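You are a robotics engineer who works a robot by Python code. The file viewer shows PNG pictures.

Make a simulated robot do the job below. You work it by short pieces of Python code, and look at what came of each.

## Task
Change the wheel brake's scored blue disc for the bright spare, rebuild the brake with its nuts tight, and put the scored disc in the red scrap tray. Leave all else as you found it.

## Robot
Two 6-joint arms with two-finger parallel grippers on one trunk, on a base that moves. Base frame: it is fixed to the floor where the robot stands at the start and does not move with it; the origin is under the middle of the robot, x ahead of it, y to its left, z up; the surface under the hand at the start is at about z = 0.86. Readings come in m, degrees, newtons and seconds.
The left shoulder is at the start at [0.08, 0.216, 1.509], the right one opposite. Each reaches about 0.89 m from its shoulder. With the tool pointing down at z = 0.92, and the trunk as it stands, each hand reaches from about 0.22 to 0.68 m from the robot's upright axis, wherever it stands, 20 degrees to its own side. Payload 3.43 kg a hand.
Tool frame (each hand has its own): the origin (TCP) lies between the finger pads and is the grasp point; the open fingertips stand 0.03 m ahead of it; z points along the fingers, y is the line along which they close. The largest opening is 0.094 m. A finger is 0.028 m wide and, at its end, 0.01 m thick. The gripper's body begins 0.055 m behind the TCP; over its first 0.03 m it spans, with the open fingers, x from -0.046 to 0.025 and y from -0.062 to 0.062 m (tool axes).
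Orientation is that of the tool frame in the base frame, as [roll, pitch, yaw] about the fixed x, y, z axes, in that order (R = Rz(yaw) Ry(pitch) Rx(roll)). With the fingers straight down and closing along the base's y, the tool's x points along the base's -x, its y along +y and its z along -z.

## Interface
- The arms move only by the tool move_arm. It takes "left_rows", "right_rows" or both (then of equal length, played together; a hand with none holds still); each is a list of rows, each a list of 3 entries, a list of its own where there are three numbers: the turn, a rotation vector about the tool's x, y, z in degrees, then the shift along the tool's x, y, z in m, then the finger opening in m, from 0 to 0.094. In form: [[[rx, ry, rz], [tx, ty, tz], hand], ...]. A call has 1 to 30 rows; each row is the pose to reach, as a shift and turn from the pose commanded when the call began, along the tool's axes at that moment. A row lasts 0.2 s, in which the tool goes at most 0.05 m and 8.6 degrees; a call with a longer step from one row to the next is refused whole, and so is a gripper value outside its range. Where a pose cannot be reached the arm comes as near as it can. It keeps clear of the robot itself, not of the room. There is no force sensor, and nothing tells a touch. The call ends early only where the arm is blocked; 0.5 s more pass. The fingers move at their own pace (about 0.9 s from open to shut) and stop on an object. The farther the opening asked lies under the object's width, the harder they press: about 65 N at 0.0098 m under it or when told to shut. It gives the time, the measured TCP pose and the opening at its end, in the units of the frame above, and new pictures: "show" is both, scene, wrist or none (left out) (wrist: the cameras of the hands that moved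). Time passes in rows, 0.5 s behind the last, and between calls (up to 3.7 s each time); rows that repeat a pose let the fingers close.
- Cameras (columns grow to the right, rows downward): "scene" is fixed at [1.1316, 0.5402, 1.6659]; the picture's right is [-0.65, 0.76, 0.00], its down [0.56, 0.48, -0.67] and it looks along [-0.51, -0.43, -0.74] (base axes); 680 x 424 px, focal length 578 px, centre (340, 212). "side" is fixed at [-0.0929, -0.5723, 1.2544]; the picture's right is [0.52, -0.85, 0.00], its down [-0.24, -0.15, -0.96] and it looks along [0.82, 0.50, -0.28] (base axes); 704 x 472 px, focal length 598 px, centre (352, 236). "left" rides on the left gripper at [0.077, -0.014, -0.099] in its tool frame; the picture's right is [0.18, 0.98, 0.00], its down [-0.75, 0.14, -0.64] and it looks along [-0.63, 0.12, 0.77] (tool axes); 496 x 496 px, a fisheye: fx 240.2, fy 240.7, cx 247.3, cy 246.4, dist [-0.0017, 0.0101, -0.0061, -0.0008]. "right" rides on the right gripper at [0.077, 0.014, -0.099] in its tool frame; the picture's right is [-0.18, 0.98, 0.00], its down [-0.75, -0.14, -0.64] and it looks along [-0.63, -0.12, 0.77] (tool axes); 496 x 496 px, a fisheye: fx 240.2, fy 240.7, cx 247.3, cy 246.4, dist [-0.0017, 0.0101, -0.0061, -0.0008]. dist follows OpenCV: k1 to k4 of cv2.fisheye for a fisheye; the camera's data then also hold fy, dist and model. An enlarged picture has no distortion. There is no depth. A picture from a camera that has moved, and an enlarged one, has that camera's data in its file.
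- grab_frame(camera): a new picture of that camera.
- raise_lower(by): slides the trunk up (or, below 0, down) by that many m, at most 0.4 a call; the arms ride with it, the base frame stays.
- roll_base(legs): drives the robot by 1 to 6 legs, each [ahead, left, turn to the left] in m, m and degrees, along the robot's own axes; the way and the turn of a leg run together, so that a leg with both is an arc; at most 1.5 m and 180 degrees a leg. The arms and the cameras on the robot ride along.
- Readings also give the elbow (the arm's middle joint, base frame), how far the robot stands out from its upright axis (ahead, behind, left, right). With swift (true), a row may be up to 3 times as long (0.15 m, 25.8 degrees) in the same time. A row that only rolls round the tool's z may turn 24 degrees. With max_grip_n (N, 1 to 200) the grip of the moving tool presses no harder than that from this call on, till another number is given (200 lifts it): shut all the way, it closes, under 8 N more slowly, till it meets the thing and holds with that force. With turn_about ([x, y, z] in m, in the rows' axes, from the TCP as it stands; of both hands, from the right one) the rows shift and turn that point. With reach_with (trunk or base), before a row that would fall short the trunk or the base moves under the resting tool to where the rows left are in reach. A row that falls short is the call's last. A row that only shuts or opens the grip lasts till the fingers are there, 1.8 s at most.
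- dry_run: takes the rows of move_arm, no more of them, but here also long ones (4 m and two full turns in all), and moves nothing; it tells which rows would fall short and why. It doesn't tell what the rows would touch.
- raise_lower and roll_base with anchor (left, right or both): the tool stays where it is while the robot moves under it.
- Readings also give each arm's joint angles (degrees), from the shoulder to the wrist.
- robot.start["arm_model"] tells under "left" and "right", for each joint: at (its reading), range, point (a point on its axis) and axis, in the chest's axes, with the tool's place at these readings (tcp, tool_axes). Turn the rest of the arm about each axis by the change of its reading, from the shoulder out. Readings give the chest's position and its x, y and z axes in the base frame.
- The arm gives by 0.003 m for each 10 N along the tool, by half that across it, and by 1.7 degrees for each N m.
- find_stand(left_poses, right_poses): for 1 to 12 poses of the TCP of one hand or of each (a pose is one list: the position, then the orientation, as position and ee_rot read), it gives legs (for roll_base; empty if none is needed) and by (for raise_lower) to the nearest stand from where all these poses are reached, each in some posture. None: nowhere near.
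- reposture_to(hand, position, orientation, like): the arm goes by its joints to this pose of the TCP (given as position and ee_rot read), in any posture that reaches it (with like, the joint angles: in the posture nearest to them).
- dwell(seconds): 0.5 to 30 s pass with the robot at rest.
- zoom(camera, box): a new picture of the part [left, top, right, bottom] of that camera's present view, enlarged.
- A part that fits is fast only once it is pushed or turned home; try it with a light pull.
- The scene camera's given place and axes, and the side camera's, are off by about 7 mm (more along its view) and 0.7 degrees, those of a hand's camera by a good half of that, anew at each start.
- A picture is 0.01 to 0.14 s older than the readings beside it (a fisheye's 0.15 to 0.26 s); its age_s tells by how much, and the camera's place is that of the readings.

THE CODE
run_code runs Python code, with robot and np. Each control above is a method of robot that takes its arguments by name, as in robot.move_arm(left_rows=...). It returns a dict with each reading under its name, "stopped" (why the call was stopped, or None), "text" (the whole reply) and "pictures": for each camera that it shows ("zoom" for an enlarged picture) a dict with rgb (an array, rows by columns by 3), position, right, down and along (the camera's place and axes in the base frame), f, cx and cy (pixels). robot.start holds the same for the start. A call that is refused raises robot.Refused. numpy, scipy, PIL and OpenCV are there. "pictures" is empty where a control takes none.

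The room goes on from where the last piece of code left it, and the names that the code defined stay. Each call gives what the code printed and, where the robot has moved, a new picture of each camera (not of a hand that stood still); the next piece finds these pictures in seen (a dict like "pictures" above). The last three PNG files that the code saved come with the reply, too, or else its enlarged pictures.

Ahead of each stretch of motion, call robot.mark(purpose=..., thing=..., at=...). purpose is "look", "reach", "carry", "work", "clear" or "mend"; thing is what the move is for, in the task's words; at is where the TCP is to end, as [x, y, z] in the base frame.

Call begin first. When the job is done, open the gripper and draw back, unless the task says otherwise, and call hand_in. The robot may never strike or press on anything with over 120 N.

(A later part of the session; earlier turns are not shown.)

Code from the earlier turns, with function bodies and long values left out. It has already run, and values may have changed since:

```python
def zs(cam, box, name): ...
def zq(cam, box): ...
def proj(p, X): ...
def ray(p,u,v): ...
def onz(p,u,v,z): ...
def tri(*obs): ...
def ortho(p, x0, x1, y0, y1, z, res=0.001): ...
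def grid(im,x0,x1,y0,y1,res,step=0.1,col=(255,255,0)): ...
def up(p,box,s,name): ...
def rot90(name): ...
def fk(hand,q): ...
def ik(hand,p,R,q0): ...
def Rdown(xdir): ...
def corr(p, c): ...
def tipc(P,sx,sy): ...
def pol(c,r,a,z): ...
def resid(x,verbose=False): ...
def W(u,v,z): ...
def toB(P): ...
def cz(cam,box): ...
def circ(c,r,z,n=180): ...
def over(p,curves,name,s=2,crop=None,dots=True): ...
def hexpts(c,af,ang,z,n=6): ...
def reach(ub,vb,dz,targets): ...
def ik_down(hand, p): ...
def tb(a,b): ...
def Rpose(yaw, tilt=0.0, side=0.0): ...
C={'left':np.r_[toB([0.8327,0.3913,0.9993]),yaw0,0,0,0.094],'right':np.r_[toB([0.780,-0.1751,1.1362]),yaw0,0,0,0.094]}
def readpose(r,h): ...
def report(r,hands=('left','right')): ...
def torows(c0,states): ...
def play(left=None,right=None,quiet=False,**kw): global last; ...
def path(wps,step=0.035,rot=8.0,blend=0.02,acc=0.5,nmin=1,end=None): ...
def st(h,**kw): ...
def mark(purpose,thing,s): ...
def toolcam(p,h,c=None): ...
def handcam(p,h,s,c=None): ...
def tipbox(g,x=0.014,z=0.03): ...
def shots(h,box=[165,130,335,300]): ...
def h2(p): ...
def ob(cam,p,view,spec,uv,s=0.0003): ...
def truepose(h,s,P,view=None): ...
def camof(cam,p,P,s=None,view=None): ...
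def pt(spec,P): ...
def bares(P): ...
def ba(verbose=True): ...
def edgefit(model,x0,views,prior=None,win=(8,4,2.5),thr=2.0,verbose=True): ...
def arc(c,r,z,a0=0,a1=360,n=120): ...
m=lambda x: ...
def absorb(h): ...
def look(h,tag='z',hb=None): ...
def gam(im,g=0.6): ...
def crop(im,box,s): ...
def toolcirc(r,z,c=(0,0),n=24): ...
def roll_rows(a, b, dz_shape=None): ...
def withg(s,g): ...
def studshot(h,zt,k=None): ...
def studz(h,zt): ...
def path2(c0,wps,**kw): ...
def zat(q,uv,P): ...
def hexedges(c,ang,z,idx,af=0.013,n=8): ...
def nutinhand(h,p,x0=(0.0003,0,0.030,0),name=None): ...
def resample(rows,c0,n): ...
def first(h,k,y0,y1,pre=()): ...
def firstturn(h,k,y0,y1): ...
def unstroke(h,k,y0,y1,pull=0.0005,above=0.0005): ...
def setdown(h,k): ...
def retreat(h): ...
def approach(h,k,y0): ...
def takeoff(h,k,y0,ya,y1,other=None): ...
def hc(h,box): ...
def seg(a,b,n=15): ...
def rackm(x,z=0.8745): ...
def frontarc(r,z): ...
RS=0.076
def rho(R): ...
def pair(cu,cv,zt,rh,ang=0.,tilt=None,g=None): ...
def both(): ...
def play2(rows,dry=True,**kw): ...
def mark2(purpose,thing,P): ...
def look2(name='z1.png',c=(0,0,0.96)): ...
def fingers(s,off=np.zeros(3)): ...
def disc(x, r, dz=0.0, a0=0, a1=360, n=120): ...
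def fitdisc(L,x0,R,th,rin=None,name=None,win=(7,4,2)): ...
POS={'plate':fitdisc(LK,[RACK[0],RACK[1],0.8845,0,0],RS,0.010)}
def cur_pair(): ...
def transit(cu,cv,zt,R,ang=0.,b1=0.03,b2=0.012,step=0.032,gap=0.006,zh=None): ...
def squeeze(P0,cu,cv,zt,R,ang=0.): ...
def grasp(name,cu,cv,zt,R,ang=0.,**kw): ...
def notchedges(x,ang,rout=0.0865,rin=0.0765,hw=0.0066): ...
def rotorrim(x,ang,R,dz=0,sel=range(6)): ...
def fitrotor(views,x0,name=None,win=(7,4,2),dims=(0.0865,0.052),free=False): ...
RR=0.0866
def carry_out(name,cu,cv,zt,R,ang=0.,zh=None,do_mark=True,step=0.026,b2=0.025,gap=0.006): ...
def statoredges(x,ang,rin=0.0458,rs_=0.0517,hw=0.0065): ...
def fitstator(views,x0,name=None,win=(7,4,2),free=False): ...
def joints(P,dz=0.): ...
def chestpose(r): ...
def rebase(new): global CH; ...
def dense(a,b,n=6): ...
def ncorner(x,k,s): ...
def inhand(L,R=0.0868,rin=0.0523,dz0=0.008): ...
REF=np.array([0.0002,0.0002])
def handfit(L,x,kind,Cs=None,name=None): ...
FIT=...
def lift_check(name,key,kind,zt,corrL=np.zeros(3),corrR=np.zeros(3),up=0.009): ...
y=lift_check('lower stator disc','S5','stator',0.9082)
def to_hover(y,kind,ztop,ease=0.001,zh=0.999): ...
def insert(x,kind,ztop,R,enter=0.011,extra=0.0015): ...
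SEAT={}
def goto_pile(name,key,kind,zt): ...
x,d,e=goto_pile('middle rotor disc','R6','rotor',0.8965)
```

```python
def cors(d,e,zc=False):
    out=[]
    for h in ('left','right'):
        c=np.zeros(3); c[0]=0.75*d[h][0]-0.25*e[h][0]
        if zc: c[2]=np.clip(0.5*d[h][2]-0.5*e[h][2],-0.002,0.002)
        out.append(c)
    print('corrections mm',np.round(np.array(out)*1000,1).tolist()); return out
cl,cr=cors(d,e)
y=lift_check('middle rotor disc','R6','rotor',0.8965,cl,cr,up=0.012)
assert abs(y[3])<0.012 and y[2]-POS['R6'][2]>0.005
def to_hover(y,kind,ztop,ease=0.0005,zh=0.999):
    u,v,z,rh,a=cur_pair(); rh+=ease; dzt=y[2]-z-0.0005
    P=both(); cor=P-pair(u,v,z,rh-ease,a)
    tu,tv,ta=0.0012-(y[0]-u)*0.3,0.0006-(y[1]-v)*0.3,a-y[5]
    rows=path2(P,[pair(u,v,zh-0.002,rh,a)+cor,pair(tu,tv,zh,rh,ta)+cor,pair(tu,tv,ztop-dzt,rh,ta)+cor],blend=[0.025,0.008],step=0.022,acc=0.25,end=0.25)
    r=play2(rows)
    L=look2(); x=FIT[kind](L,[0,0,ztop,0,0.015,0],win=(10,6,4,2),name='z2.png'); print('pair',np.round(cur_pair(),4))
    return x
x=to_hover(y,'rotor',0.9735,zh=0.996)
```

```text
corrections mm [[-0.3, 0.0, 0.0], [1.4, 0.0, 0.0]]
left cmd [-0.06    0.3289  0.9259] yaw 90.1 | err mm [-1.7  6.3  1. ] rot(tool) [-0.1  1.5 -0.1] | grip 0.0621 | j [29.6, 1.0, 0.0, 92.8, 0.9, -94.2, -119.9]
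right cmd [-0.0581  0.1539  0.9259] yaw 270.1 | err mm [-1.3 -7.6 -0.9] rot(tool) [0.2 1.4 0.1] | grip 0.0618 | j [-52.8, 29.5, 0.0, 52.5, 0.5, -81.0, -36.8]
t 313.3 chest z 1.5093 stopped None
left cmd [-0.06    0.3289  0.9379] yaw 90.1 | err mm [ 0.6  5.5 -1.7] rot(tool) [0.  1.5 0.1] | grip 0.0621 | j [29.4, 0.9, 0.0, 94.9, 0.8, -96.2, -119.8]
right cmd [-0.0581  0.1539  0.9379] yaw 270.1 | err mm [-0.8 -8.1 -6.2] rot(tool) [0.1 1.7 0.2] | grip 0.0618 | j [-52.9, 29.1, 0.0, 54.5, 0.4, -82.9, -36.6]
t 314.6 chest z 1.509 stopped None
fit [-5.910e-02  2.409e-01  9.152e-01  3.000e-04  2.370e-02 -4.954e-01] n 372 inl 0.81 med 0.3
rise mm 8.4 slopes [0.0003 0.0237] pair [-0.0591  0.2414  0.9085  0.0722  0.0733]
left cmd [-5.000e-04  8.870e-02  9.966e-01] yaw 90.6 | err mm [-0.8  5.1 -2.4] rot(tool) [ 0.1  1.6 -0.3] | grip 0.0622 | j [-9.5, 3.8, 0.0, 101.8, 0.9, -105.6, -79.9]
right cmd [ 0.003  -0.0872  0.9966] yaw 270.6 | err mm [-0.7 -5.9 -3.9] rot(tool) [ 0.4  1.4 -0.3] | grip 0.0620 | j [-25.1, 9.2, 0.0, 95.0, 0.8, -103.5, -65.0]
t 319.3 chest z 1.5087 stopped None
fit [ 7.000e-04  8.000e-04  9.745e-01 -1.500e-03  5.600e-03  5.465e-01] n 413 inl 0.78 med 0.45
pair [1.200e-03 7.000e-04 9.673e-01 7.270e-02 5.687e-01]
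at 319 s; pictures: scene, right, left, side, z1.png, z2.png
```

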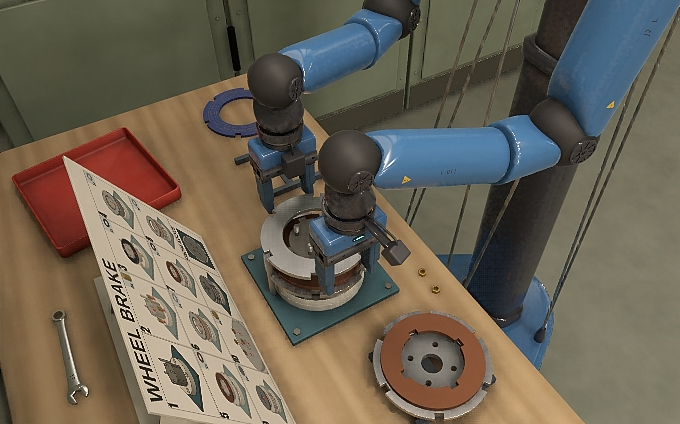

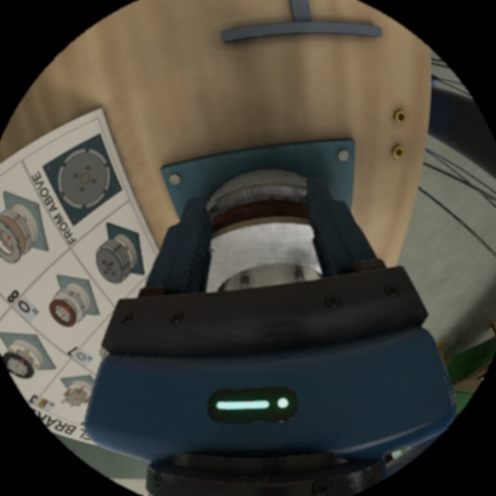

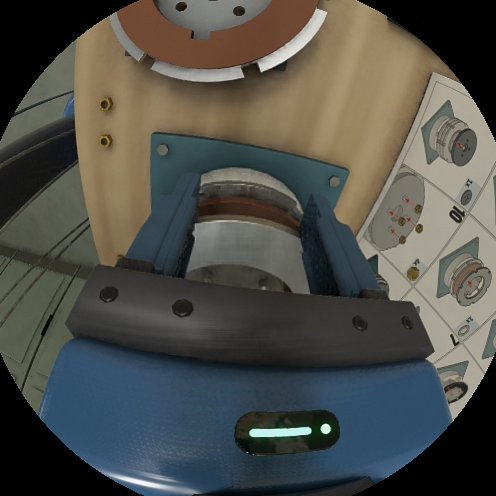

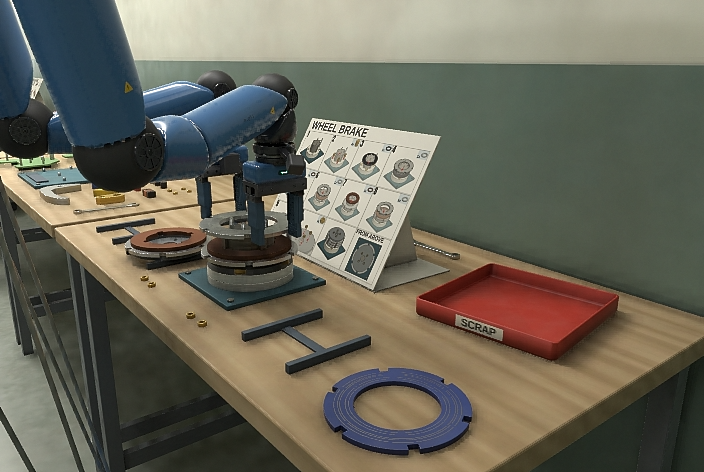

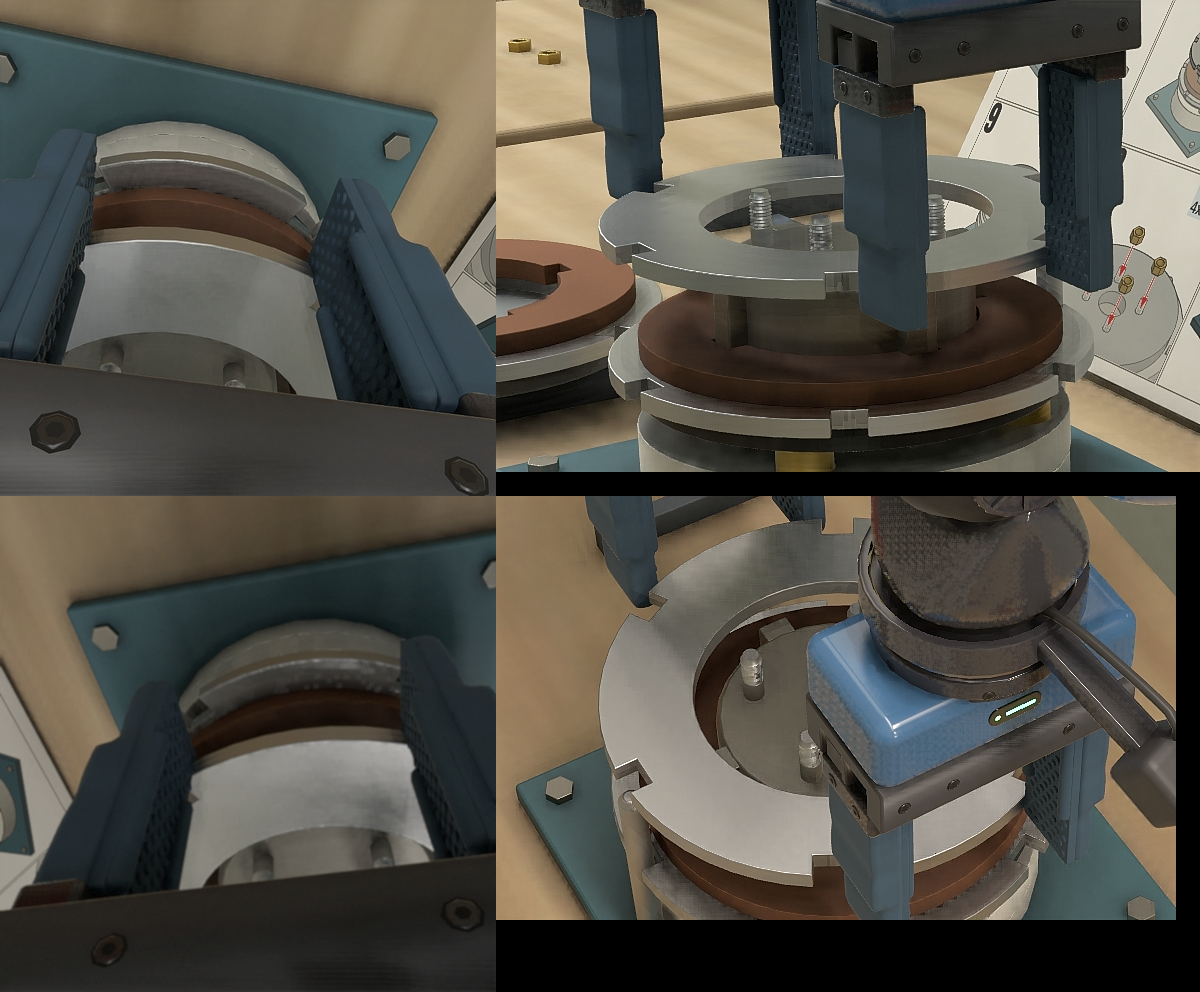

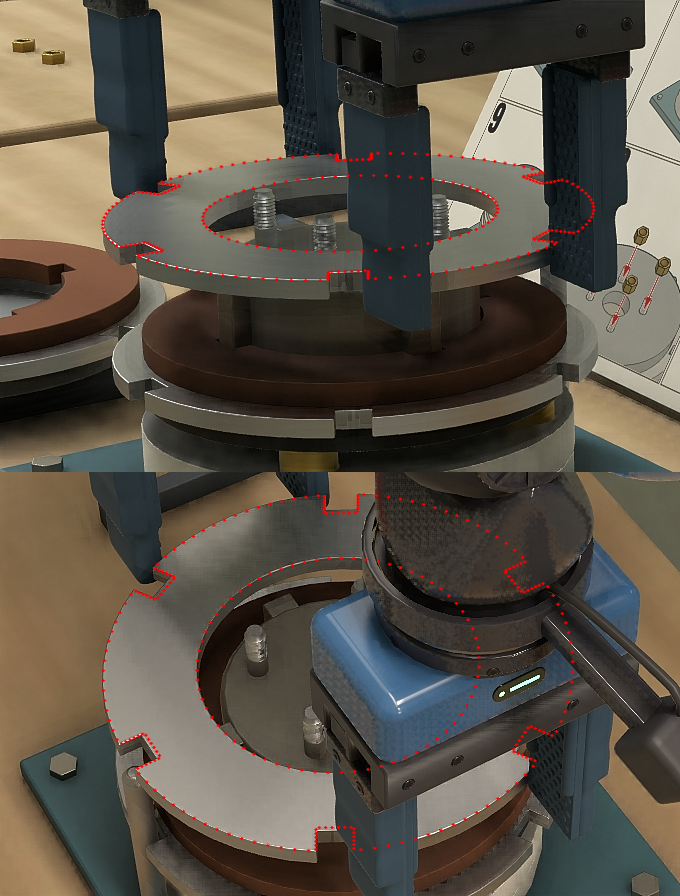

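```python
def insert(x,kind,ztop,R,enter=0.011,extra=0.001):
    u,v,z,rh,a=cur_pair(); cor=both()-pair(u,v,z,rh,a)
    u2,v2=np.array([u,v])+REF-x[:2]; a2=a+0.05-x[5]
    p1=pair(u2,v2,z-0.001,rh,a2)+cor; p2=pair(u2,v2,z-enter,rh,a2)+cor
    r=play2([p1]+path2(p1,[p2],step=0.005,acc=0.4))
    L=look2(); y=FIT[kind](L,[0,0,x[2]-enter,x[3],x[4],0],win=(10,6,4,2))
    assert y[2]<x[2]-enter+0.0025 and abs(y[3])<0.02 and abs(y[4]-x[4])<0.02,'caught'
    zz=z-enter-(y[2]-ztop)-extra
    g=pair(u2,v2,zz,rh,a2)+cor; o=pair(u2,v2,zz+0.001,rho(R)+0.005,a2)+cor
    r=play2(path([both(),g],step=0.012,acc=0.5,end=0.22)+path([g,o],step=0.007,acc=0.5,end=0.6))
    L=look2(c=(0,0,ztop+0.005)); y=FIT[kind](L,[0,0,ztop,0,0,0],name='z2.png'); print('seat error mm',round((y[2]-ztop)*1000,2))
    return y
SEAT['R6']=insert(x,'rotor',0.9418,RR,enter=0.015,extra=0.0015)
assert abs(SEAT['R6'][2]-0.9418)<0.0006
x,d,e=goto_pile('upper stator disc','S7','stator',0.8927)
```

```text
left cmd [-3.000e-04  8.810e-02  9.816e-01] yaw 90.1 | err mm [-0.7  4.7 -3.3] rot(tool) [-0.   1.8 -0.3] | grip 0.0622 | j [-9.7, 3.5, 0.0, 99.5, 0.7, -102.9, -80.3]
right cmd [ 0.0017 -0.0878  0.9816] yaw 270.1 | err mm [-0.6 -7.3 -3.6] rot(tool) [ 0.3  1.6 -0.2] | grip 0.0619 | j [-25.1, 8.6, 0.0, 93.0, 0.7, -101.0, -64.5]
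t 321.0 chest z 1.5087 stopped None
fit [-2.000e-04 -2.000e-04  9.595e-01 -1.200e-03  2.000e-03 -3.900e-02] n 401 inl 0.82 med 0.3
left cmd [-3.000e-04  1.011e-01  9.635e-01] yaw 90.1 | err mm [-0.5 -1.1  0.1] rot(tool) [-0.2 -0.   0. ] | grip 0.0623 | j [-7.7, 3.0, 0.0, 97.1, 2.4, -99.6, -82.4]
right cmd [ 0.0017 -0.1008  0.9635] yaw 270.1 | err mm [ 0.6  0.6 -0.3] rot(tool) [ 0.5 -0.1 -0.1] | grip 0.0620 | j [-23.5, 7.8, 0.0, 91.3, 2.2, -97.7, -66.0]
t 323.4 chest z 1.509 stopped None
fit [3.000e-04 0.000e+00 9.418e-01 3.700e-03 9.000e-04 1.100e-02] n 377 inl 0.77 med 0.42
seat error mm -0.02
left cmd [-0.0592  0.3305  0.9221] yaw 90.4 | err mm [ 1.  -1.7  0.2] rot(tool) [ 0.3  0.2 -0.1] | grip 0.0623 | j [29.3, 1.5, 0.0, 91.5, 2.0, -94.3, -119.3]
right cmd [-0.058   0.1515  0.9221] yaw 270.4 | err mm [-1.4  1.2 -1.6] rot(tool) [ 0.5 -0.1  0.2] | grip 0.0620 | j [-52.9, 29.8, 0.0, 51.3, 1.2, -78.7, -37.1]
t 327.1 chest z 1.509 stopped None
fit [-0.0586  0.241   0.8999  0.0013 -0.0012  0.3131] n 390 inl 0.92 med 0.25
seen shift mm {'left': array([-2.05,  0.12,  0.03]), 'right': array([ 0.5 , -0.31, -2.25])}
pair [-0.0586  0.241   0.8927  0.0742  0.3851]
at 327 s; pictures: scene, right, left, side, z1.png, z2.png
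```

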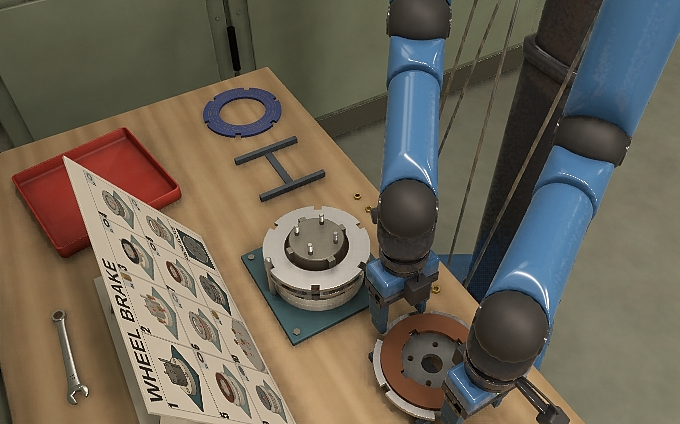

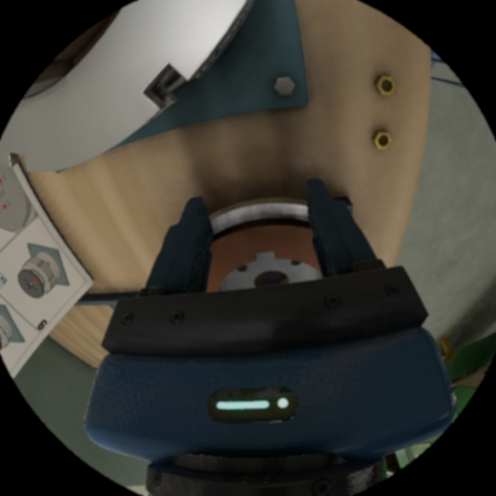

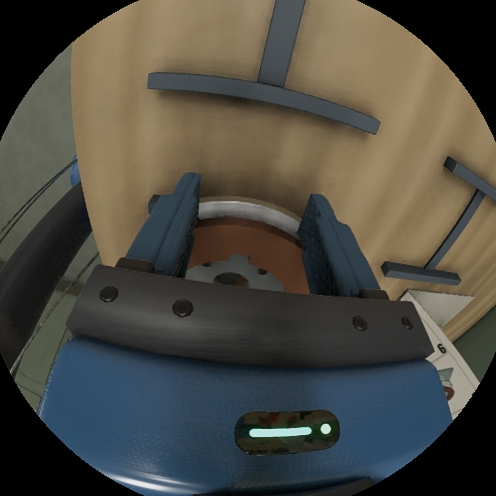

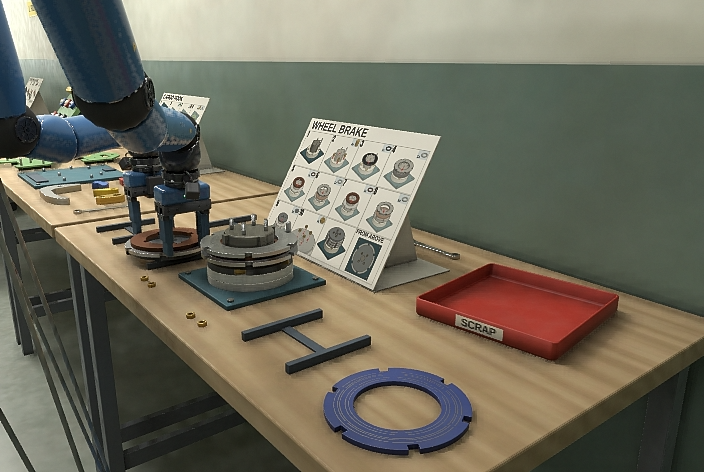

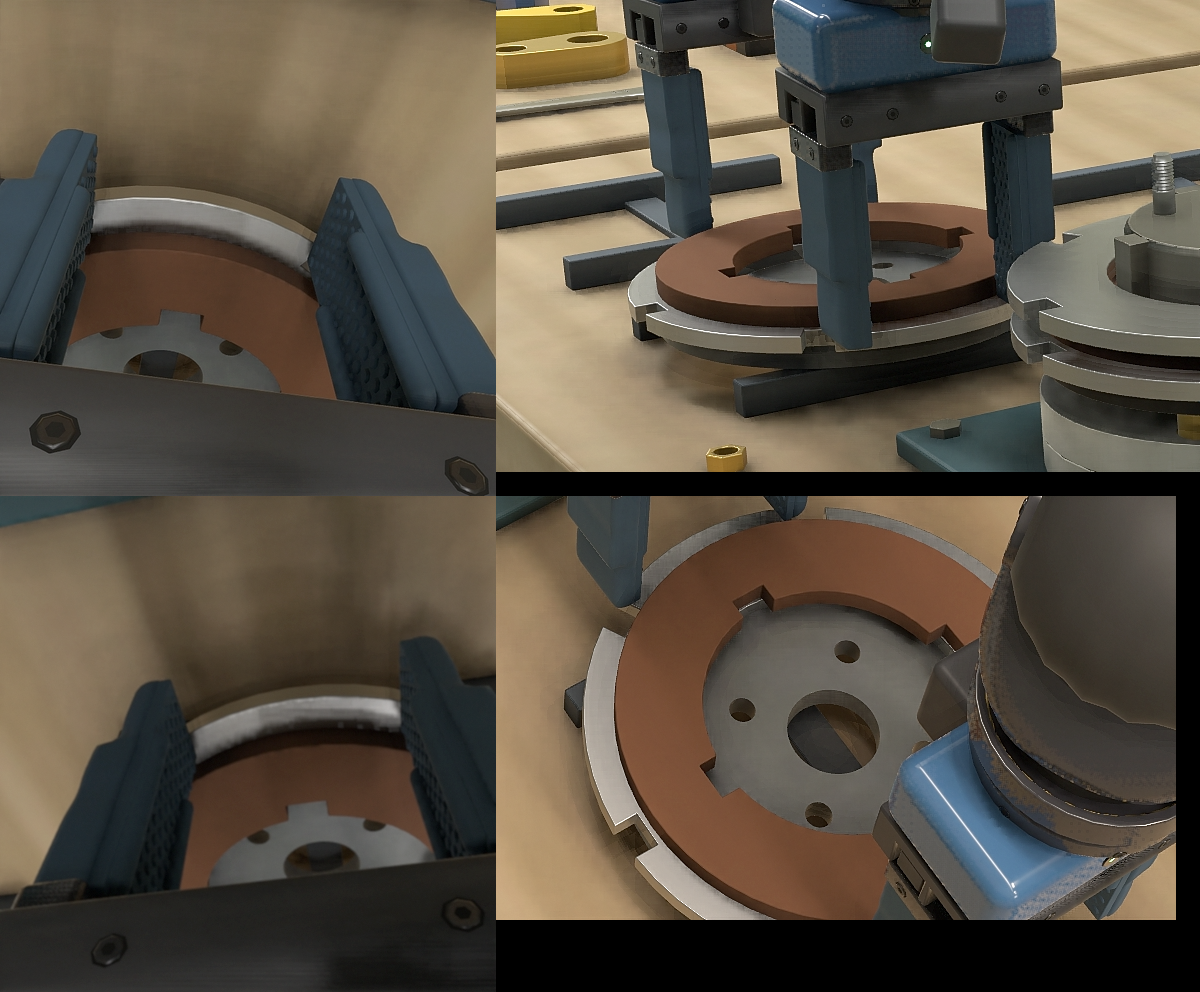

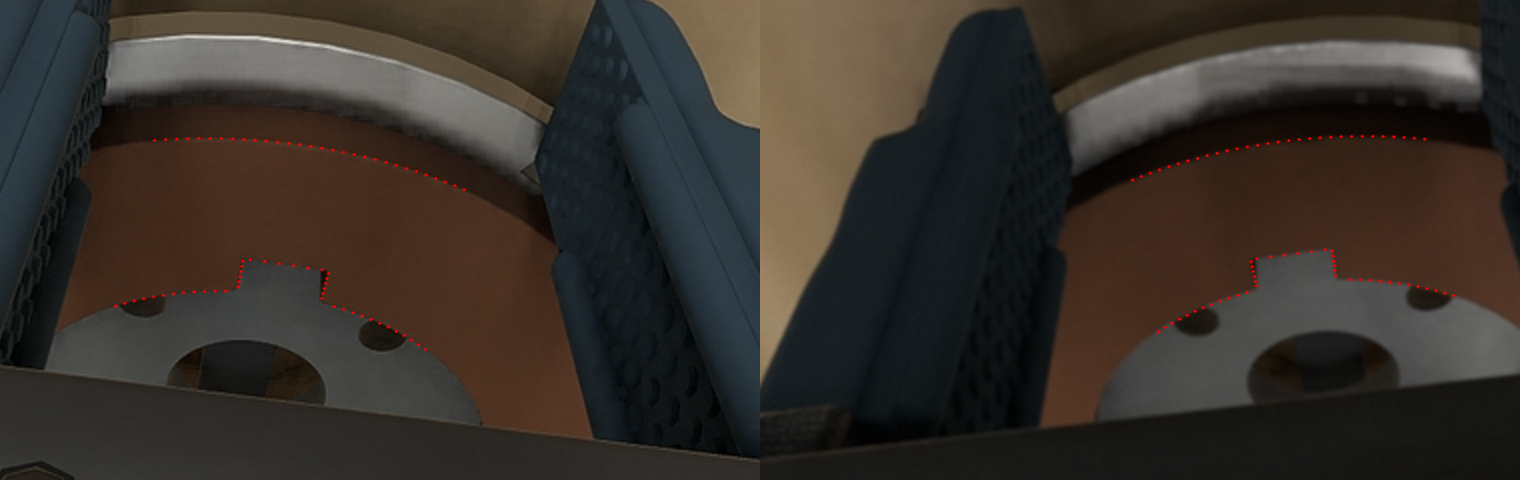

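```python
cl,cr=cors(d,e); cr[2]+=0.0004
y=lift_check('upper stator disc','S7','stator',0.8927,cl,cr,up=0.012)
assert abs(y[3])<0.012 and y[2]-POS['S7'][2]>0.005
x=to_hover(y,'stator',0.9745)
```

```text
corrections mm [[-1.8, 0.0, 0.0], [0.7, 0.0, 0.0]]
left cmd [-0.0608  0.3169  0.9221] yaw 90.3 | err mm [1.2 5.2 0.1] rot(tool) [ 0.1  1.5 -0.6] | grip 0.0622 | j [28.0, 0.3, 0.0, 93.0, 0.9, -93.7, -117.5]
right cmd [-0.0574  0.165   0.9225] yaw 270.3 | err mm [-1.3 -8.3 -0.4] rot(tool) [0.2 1.5 0.1] | grip 0.0624 | j [-53.5, 32.2, 0.0, 47.2, 0.5, -78.4, -36.4]
t 328.2 chest z 1.5091 stopped None
left cmd [-0.0608  0.3169  0.9341] yaw 90.3 | err mm [ 1.   5.  -1.4] rot(tool) [ 0.1  1.6 -0.3] | grip 0.0626 | j [27.7, 0.0, 0.0, 95.4, 0.7, -95.8, -117.5]
right cmd [-0.0574  0.165   0.9345] yaw 270.3 | err mm [-1.  -8.7 -5.6] rot(tool) [0.  1.7 0.5] | grip 0.0626 | j [-53.6, 31.3, 0.0, 50.2, 0.4, -80.8, -36.0]
t 329.5 chest z 1.5093 stopped None
fit [-5.880e-02  2.402e-01  9.092e-01 -3.000e-04  2.600e-02 -2.986e-01] n 399 inl 0.88 med 0.26
rise mm 9.3 slopes [-0.0003  0.026 ] pair [-0.0591  0.241   0.9049  0.0607  0.3131]
left cmd [-0.001   0.0773  0.9999] yaw 90.6 | err mm [ 0.6  5.  -1.4] rot(tool) [ 0.4  1.7 -0.9] | grip 0.0628 | j [-11.3, 4.4, 0.0, 101.9, 0.9, -106.5, -77.3]
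right cmd [ 0.0032 -0.0756  1.0003] yaw 270.6 | err mm [-1.4 -8.7 -4.2] rot(tool) [ 0.1  1.7 -0.2] | grip 0.0626 | j [-26.5, 10.1, 0.0, 94.6, 0.6, -104.2, -63.8]
t 334.1 chest z 1.5088 stopped None
fit [ 6.000e-04 -4.000e-04  9.759e-01 -1.400e-03  3.100e-03  4.664e-01] n 400 inl 0.89 med 0.25
pair [1.100e-03 8.000e-04 9.707e-01 6.120e-02 6.117e-01]
at 334 s; pictures: scene, right, left, side, z1.png, z2.png
```

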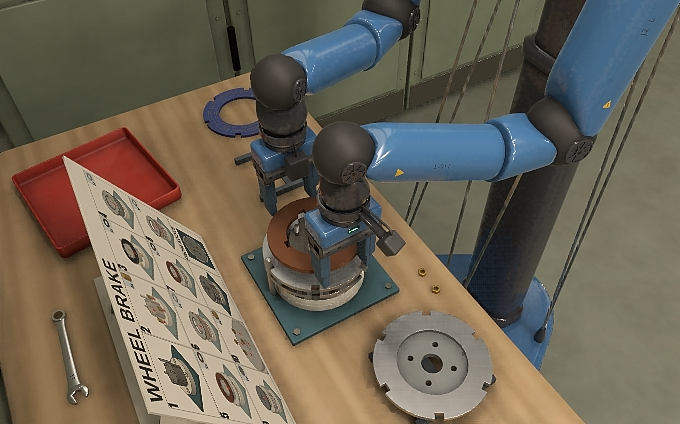

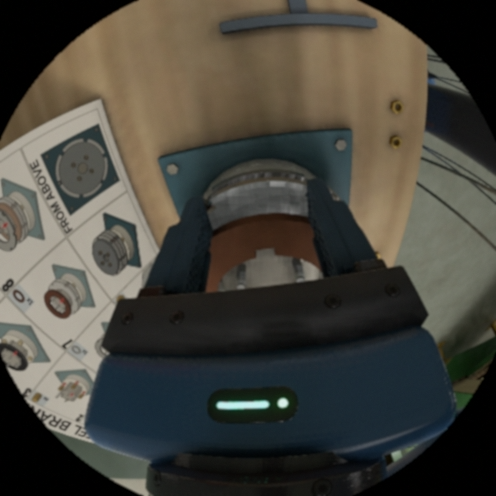

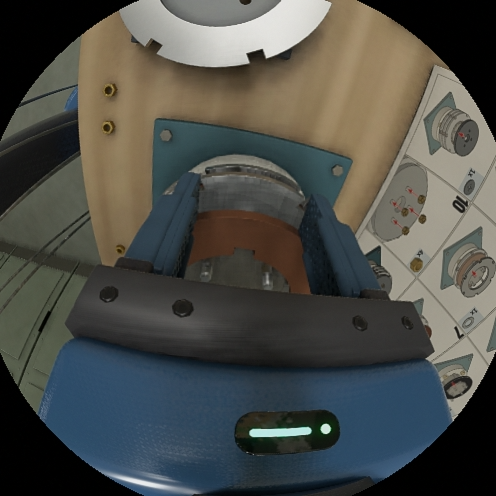

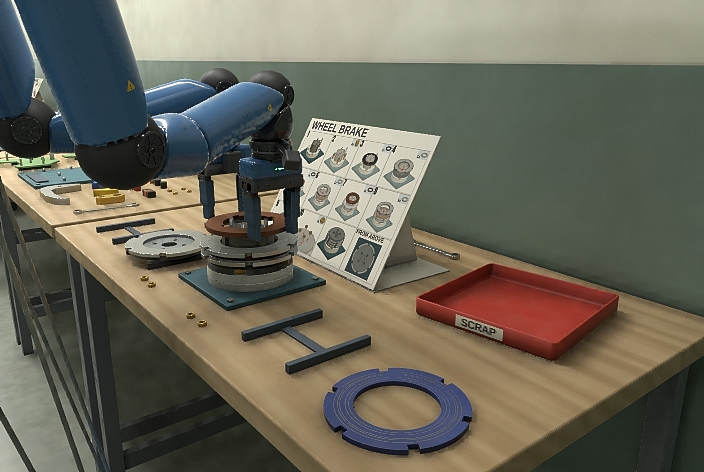

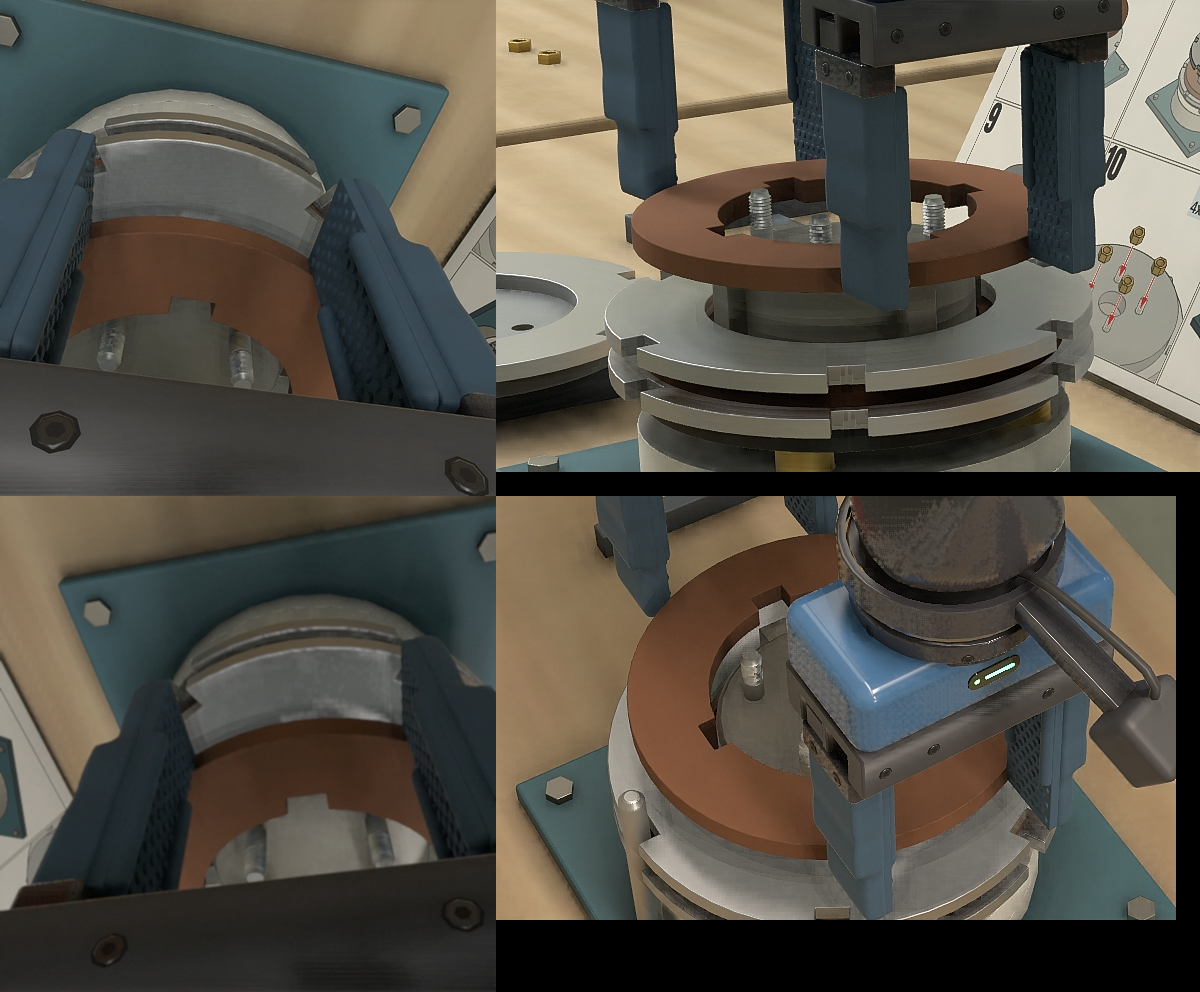

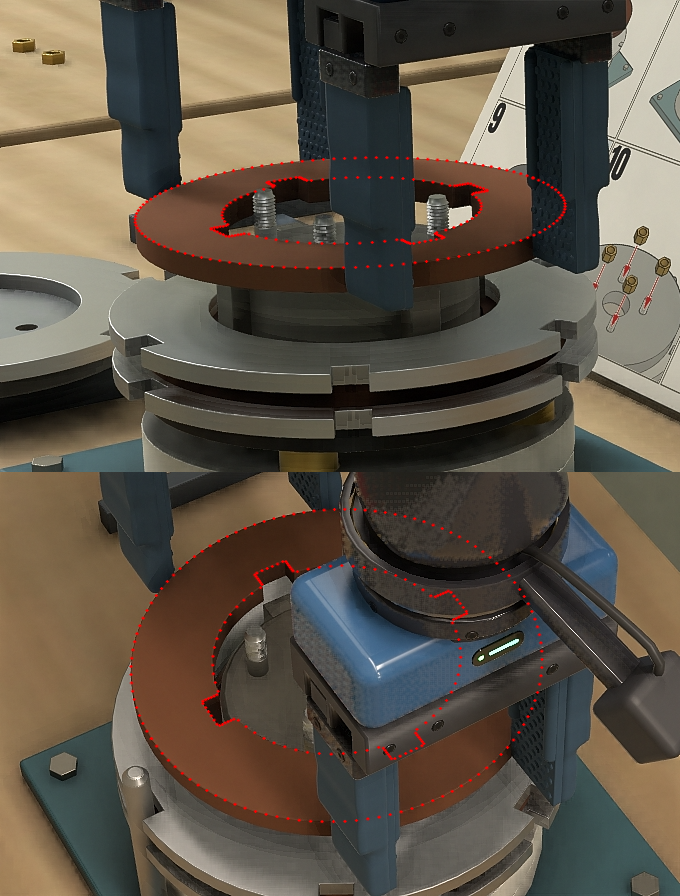

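```python
SEAT['S7']=insert(x,'stator',0.9508,RS,enter=0.0135,extra=0.001)
assert abs(SEAT['S7'][2]-0.9508)<0.0006
x,d,e=goto_pile('top rotor disc','R8','rotor',0.880)
cl,cr=cors(d,e)
assert max(abs(cl[0]),abs(cr[0]))<0.003
y=lift_check('top rotor disc','R8','rotor',0.880,cl,cr,up=0.012)
assert abs(y[3])<0.012 and y[2]-POS['R8'][2]>0.005
x=to_hover(y,'rotor',0.9725,zh=0.996)
```

```text
left cmd [-8.000e-04  7.790e-02  9.864e-01] yaw 90.2 | err mm [-0.3  4.  -1.8] rot(tool) [ 0.2  1.8 -1.1] | grip 0.0628 | j [-11.3, 4.1, 0.0, 99.7, 0.7, -103.9, -77.9]
right cmd [ 0.0022 -0.075   0.9868] yaw 270.2 | err mm [-1.7 -7.6 -3.4] rot(tool) [-0.1  1.8 -0.2] | grip 0.0627 | j [-26.5, 9.9, 0.0, 92.2, 0.7, -101.8, -63.3]
t 335.7 chest z 1.5088 stopped None
fit [ 5.000e-04  3.000e-04  9.614e-01 -1.800e-03  6.100e-03  5.550e-02] n 398 inl 0.86 med 0.24
left cmd [-8.000e-04  9.090e-02  9.758e-01] yaw 90.2 | err mm [-0.5 -0.8 -1. ] rot(tool) [-0.2  0.1 -0. ] | grip 0.0623 | j [-9.3, 3.4, 0.0, 99.0, 2.4, -101.7, -80.5]
right cmd [ 0.0023 -0.088   0.9762] yaw 270.2 | err mm [-1.3  0.9 -0.9] rot(tool) [-0.  -0.1 -0.3] | grip 0.0619 | j [-25.1, 9.1, 0.0, 92.0, 2.4, -99.9, -64.4]
t 338.4 chest z 1.5083 stopped None
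fit [ 8.000e-04  6.000e-04  9.507e-01  2.300e-03 -9.000e-04  1.840e-01] n 361 inl 0.81 med 0.26
seat error mm -0.09
left cmd [-0.0592  0.3422  0.9094] yaw 90.1 | err mm [ 0.  -0.4  0.8] rot(tool) [-0.2  0.1 -0.1] | grip 0.0623 | j [31.3, 2.3, 0.0, 88.3, 2.1, -91.7, -121.5]
right cmd [-0.0588  0.1403  0.9094] yaw 270.1 | err mm [-1.7  1.2  1. ] rot(tool) [-0.   0.  -0.3] | grip 0.0619 | j [-52.2, 28.6, 0.0, 51.2, 1.6, -77.7, -38.0]
t 342.2 chest z 1.5083 stopped None
fit [-5.900e-02  2.412e-01  8.908e-01  2.000e-03  2.000e-04  9.440e-02] n 369 inl 0.85 med 0.26
seen shift mm {'left': array([ 0.12, -0.49,  0.17]), 'right': array([ 2.84, -1.18, -2.12])}
pair [-0.059   0.2412  0.88    0.0857  0.1146]
corrections mm [[0.1, 0.0, 0.0], [2.6, 0.0, 0.0]]
left cmd [-0.059   0.3287  0.9094] yaw 90.1 | err mm [-0.4  6.3  0.9] rot(tool) [-0.3  1.7 -0.1] | grip 0.0622 | j [29.6, 1.3, 0.0, 89.6, 0.9, -91.1, -119.9]
right cmd [-0.0563  0.1538  0.9094] yaw 270.1 | err mm [-3.7 -6.6 -0.5] rot(tool) [-0.2  1.3 -0.2] | grip 0.0620 | j [-52.6, 31.4, 0.0, 46.1, 1.0, -76.6, -37.6]
t 343.5 chest z 1.5089 stopped None
left cmd [-0.059   0.3287  0.9214] yaw 90.1 | err mm [ 0.8  5.9 -1.7] rot(tool) [-0.2  1.5  0.2] | grip 0.0622 | j [29.4, 1.0, 0.0, 91.9, 0.9, -93.1, -119.9]
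right cmd [-0.0563  0.1538  0.9214] yaw 270.1 | err mm [-1.6 -7.9 -5.1] rot(tool) [-0.2  1.8 -0.1] | grip 0.0618 | j [-52.7, 30.7, 0.0, 48.9, 0.6, -79.1, -37.1]
t 344.9 chest z 1.5085 stopped None
fit [-5.840e-02  2.414e-01  8.995e-01  5.000e-04  2.180e-02  1.560e-01] n 377 inl 0.83 med 0.32
rise mm 8.7 slopes [0.0005 0.0218] pair [-0.0576  0.2412  0.892   0.0722  0.0944]
left cmd [3.000e-04 8.850e-02 9.949e-01] yaw 89.9 | err mm [-0.2  5.5 -1.9] rot(tool) [ 0.3  1.8 -0.6] | grip 0.0623 | j [-9.4, 4.1, 0.0, 101.2, 0.8, -105.5, -80.4]
right cmd [ 0.0026 -0.0874  0.9949] yaw 269.9 | err mm [-1.6 -5.9 -3.1] rot(tool) [ 0.1  1.8 -0.6] | grip 0.0622 | j [-25.2, 9.2, 0.0, 94.7, 0.6, -103.5, -64.7]
t 349.7 chest z 1.5079 stopped None
fit [ 5.000e-04  7.000e-04  9.734e-01 -1.020e-02  1.300e-03  6.177e-01] n 414 inl 0.79 med 0.44
pair [ 1.400e-03  5.000e-04  9.655e-01  7.270e-02 -6.160e-02]
at 350 s; pictures: scene, right, left, side, z1.png, z2.png
```

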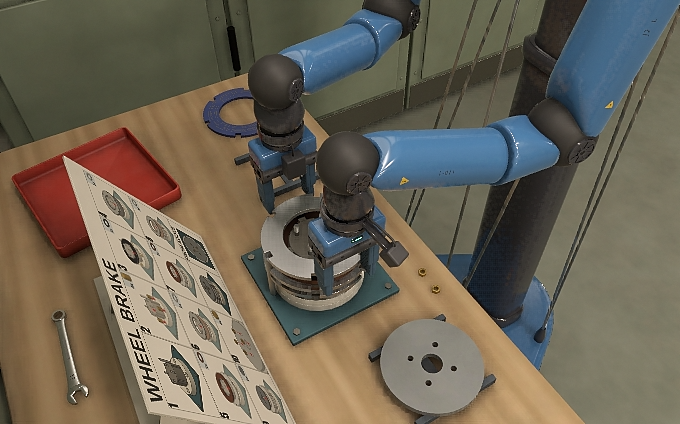

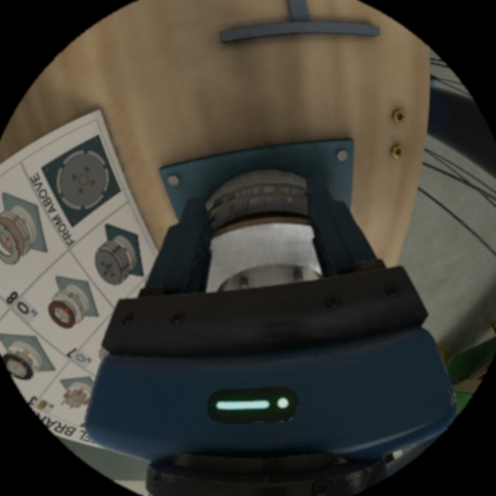

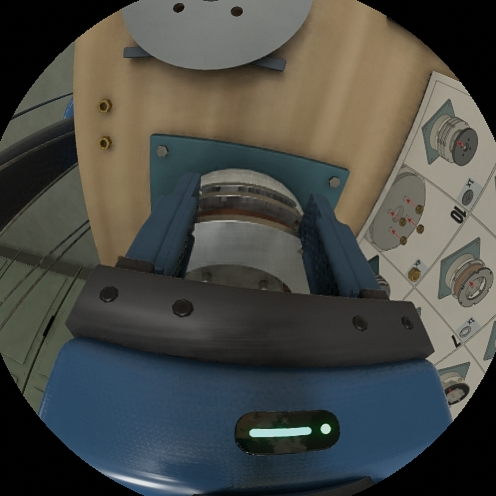

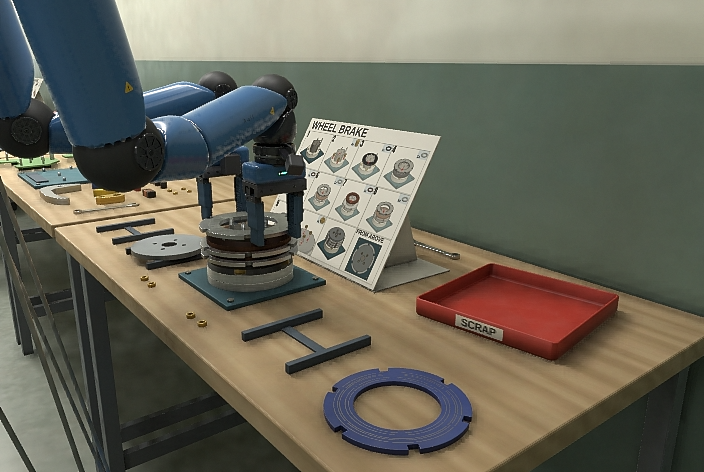

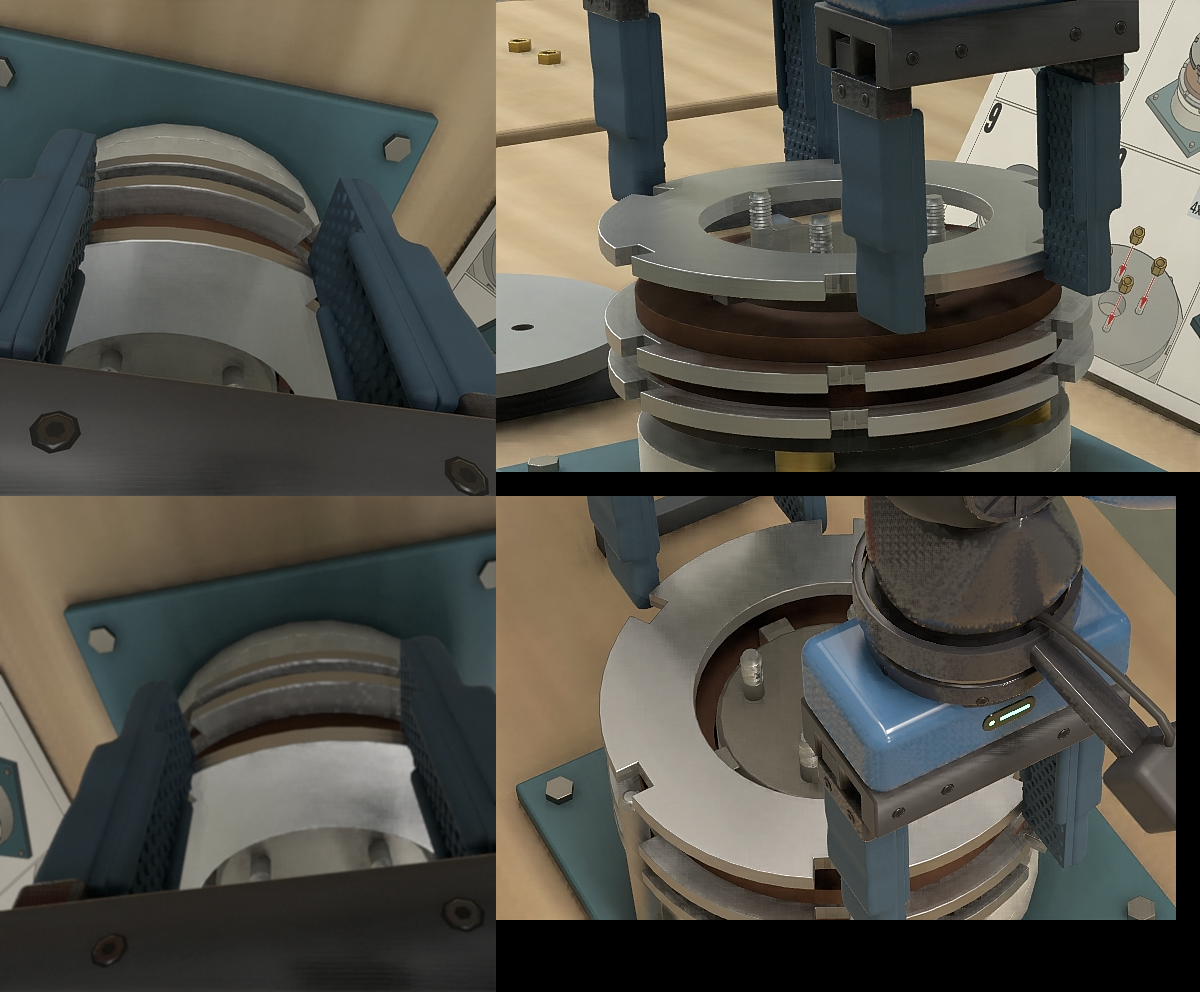

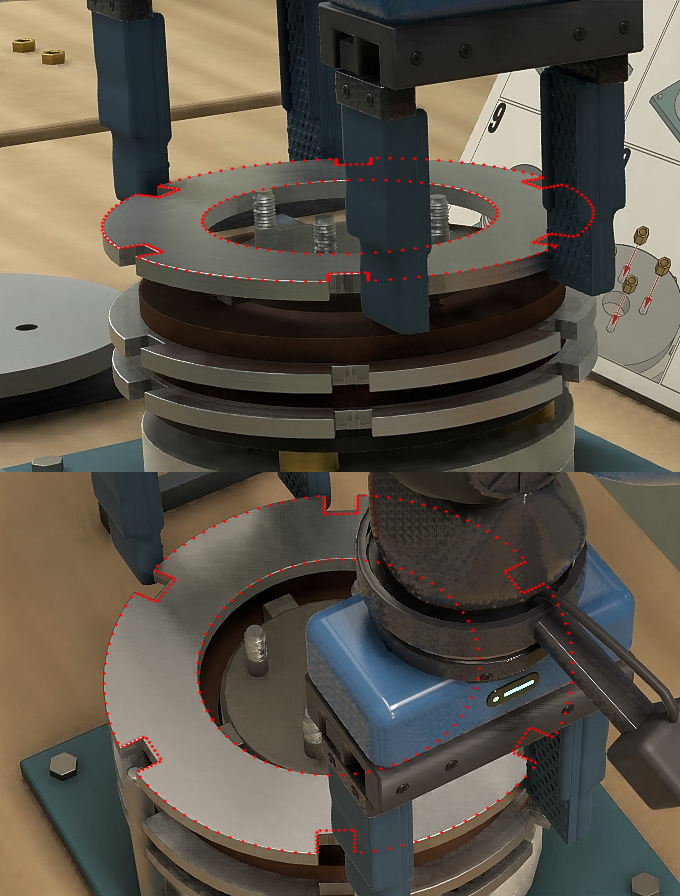

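```python
import inspect
print(x)
SEAT['R8']=insert(x,'rotor',0.9577,RR,0.012,0.0015)
```

```text
[ 5.37815611e-04  7.48157179e-04  9.73362752e-01 -1.02383110e-02
  1.33409491e-03  6.17747322e-01]
left cmd [8.000e-04 8.800e-02 9.829e-01] yaw 89.4 | err mm [-1.8  5.5 -2.4] rot(tool) [ 0.1  1.7 -0.1] | grip 0.0623 | j [-9.6, 3.9, 0.0, 99.4, 0.8, -103.2, -81.2]
right cmd [ 0.0014 -0.088   0.9829] yaw 269.4 | err mm [-2.4 -7.3 -3.2] rot(tool) [ 0.3  1.8 -0.4] | grip 0.0622 | j [-25.3, 8.6, 0.0, 93.5, 0.6, -101.6, -63.9]
t 351.1 chest z 1.5079 stopped None
fit [-2.000e-04 -1.000e-04  9.617e-01 -7.900e-03 -7.000e-04 -2.616e-01] n 406 inl 0.79 med 0.46
left cmd [0.001  0.1009 0.9784] yaw 89.4 | err mm [-1.3 -0.8 -1.2] rot(tool) [0.  0.1 0. ] | grip 0.0622 | j [-7.8, 3.5, 0.0, 99.3, 2.4, -102.5, -82.9]
right cmd [ 0.0012 -0.101   0.9784] yaw 269.4 | err mm [-0.9  1.  -0.5] rot(tool) [ 0.3 -0.  -0.2] | grip 0.0619 | j [-23.7, 7.8, 0.0, 93.9, 2.2, -100.2, -64.8]
t 352.8 chest z 1.5077 stopped None
fit [-0.000e+00  0.000e+00  9.577e-01  2.900e-03  6.000e-04  6.170e-02] n 403 inl 0.79 med 0.43
seat error mm 0.01
at 353 s; pictures: scene, right, left, side, z1.png, z2.png
```

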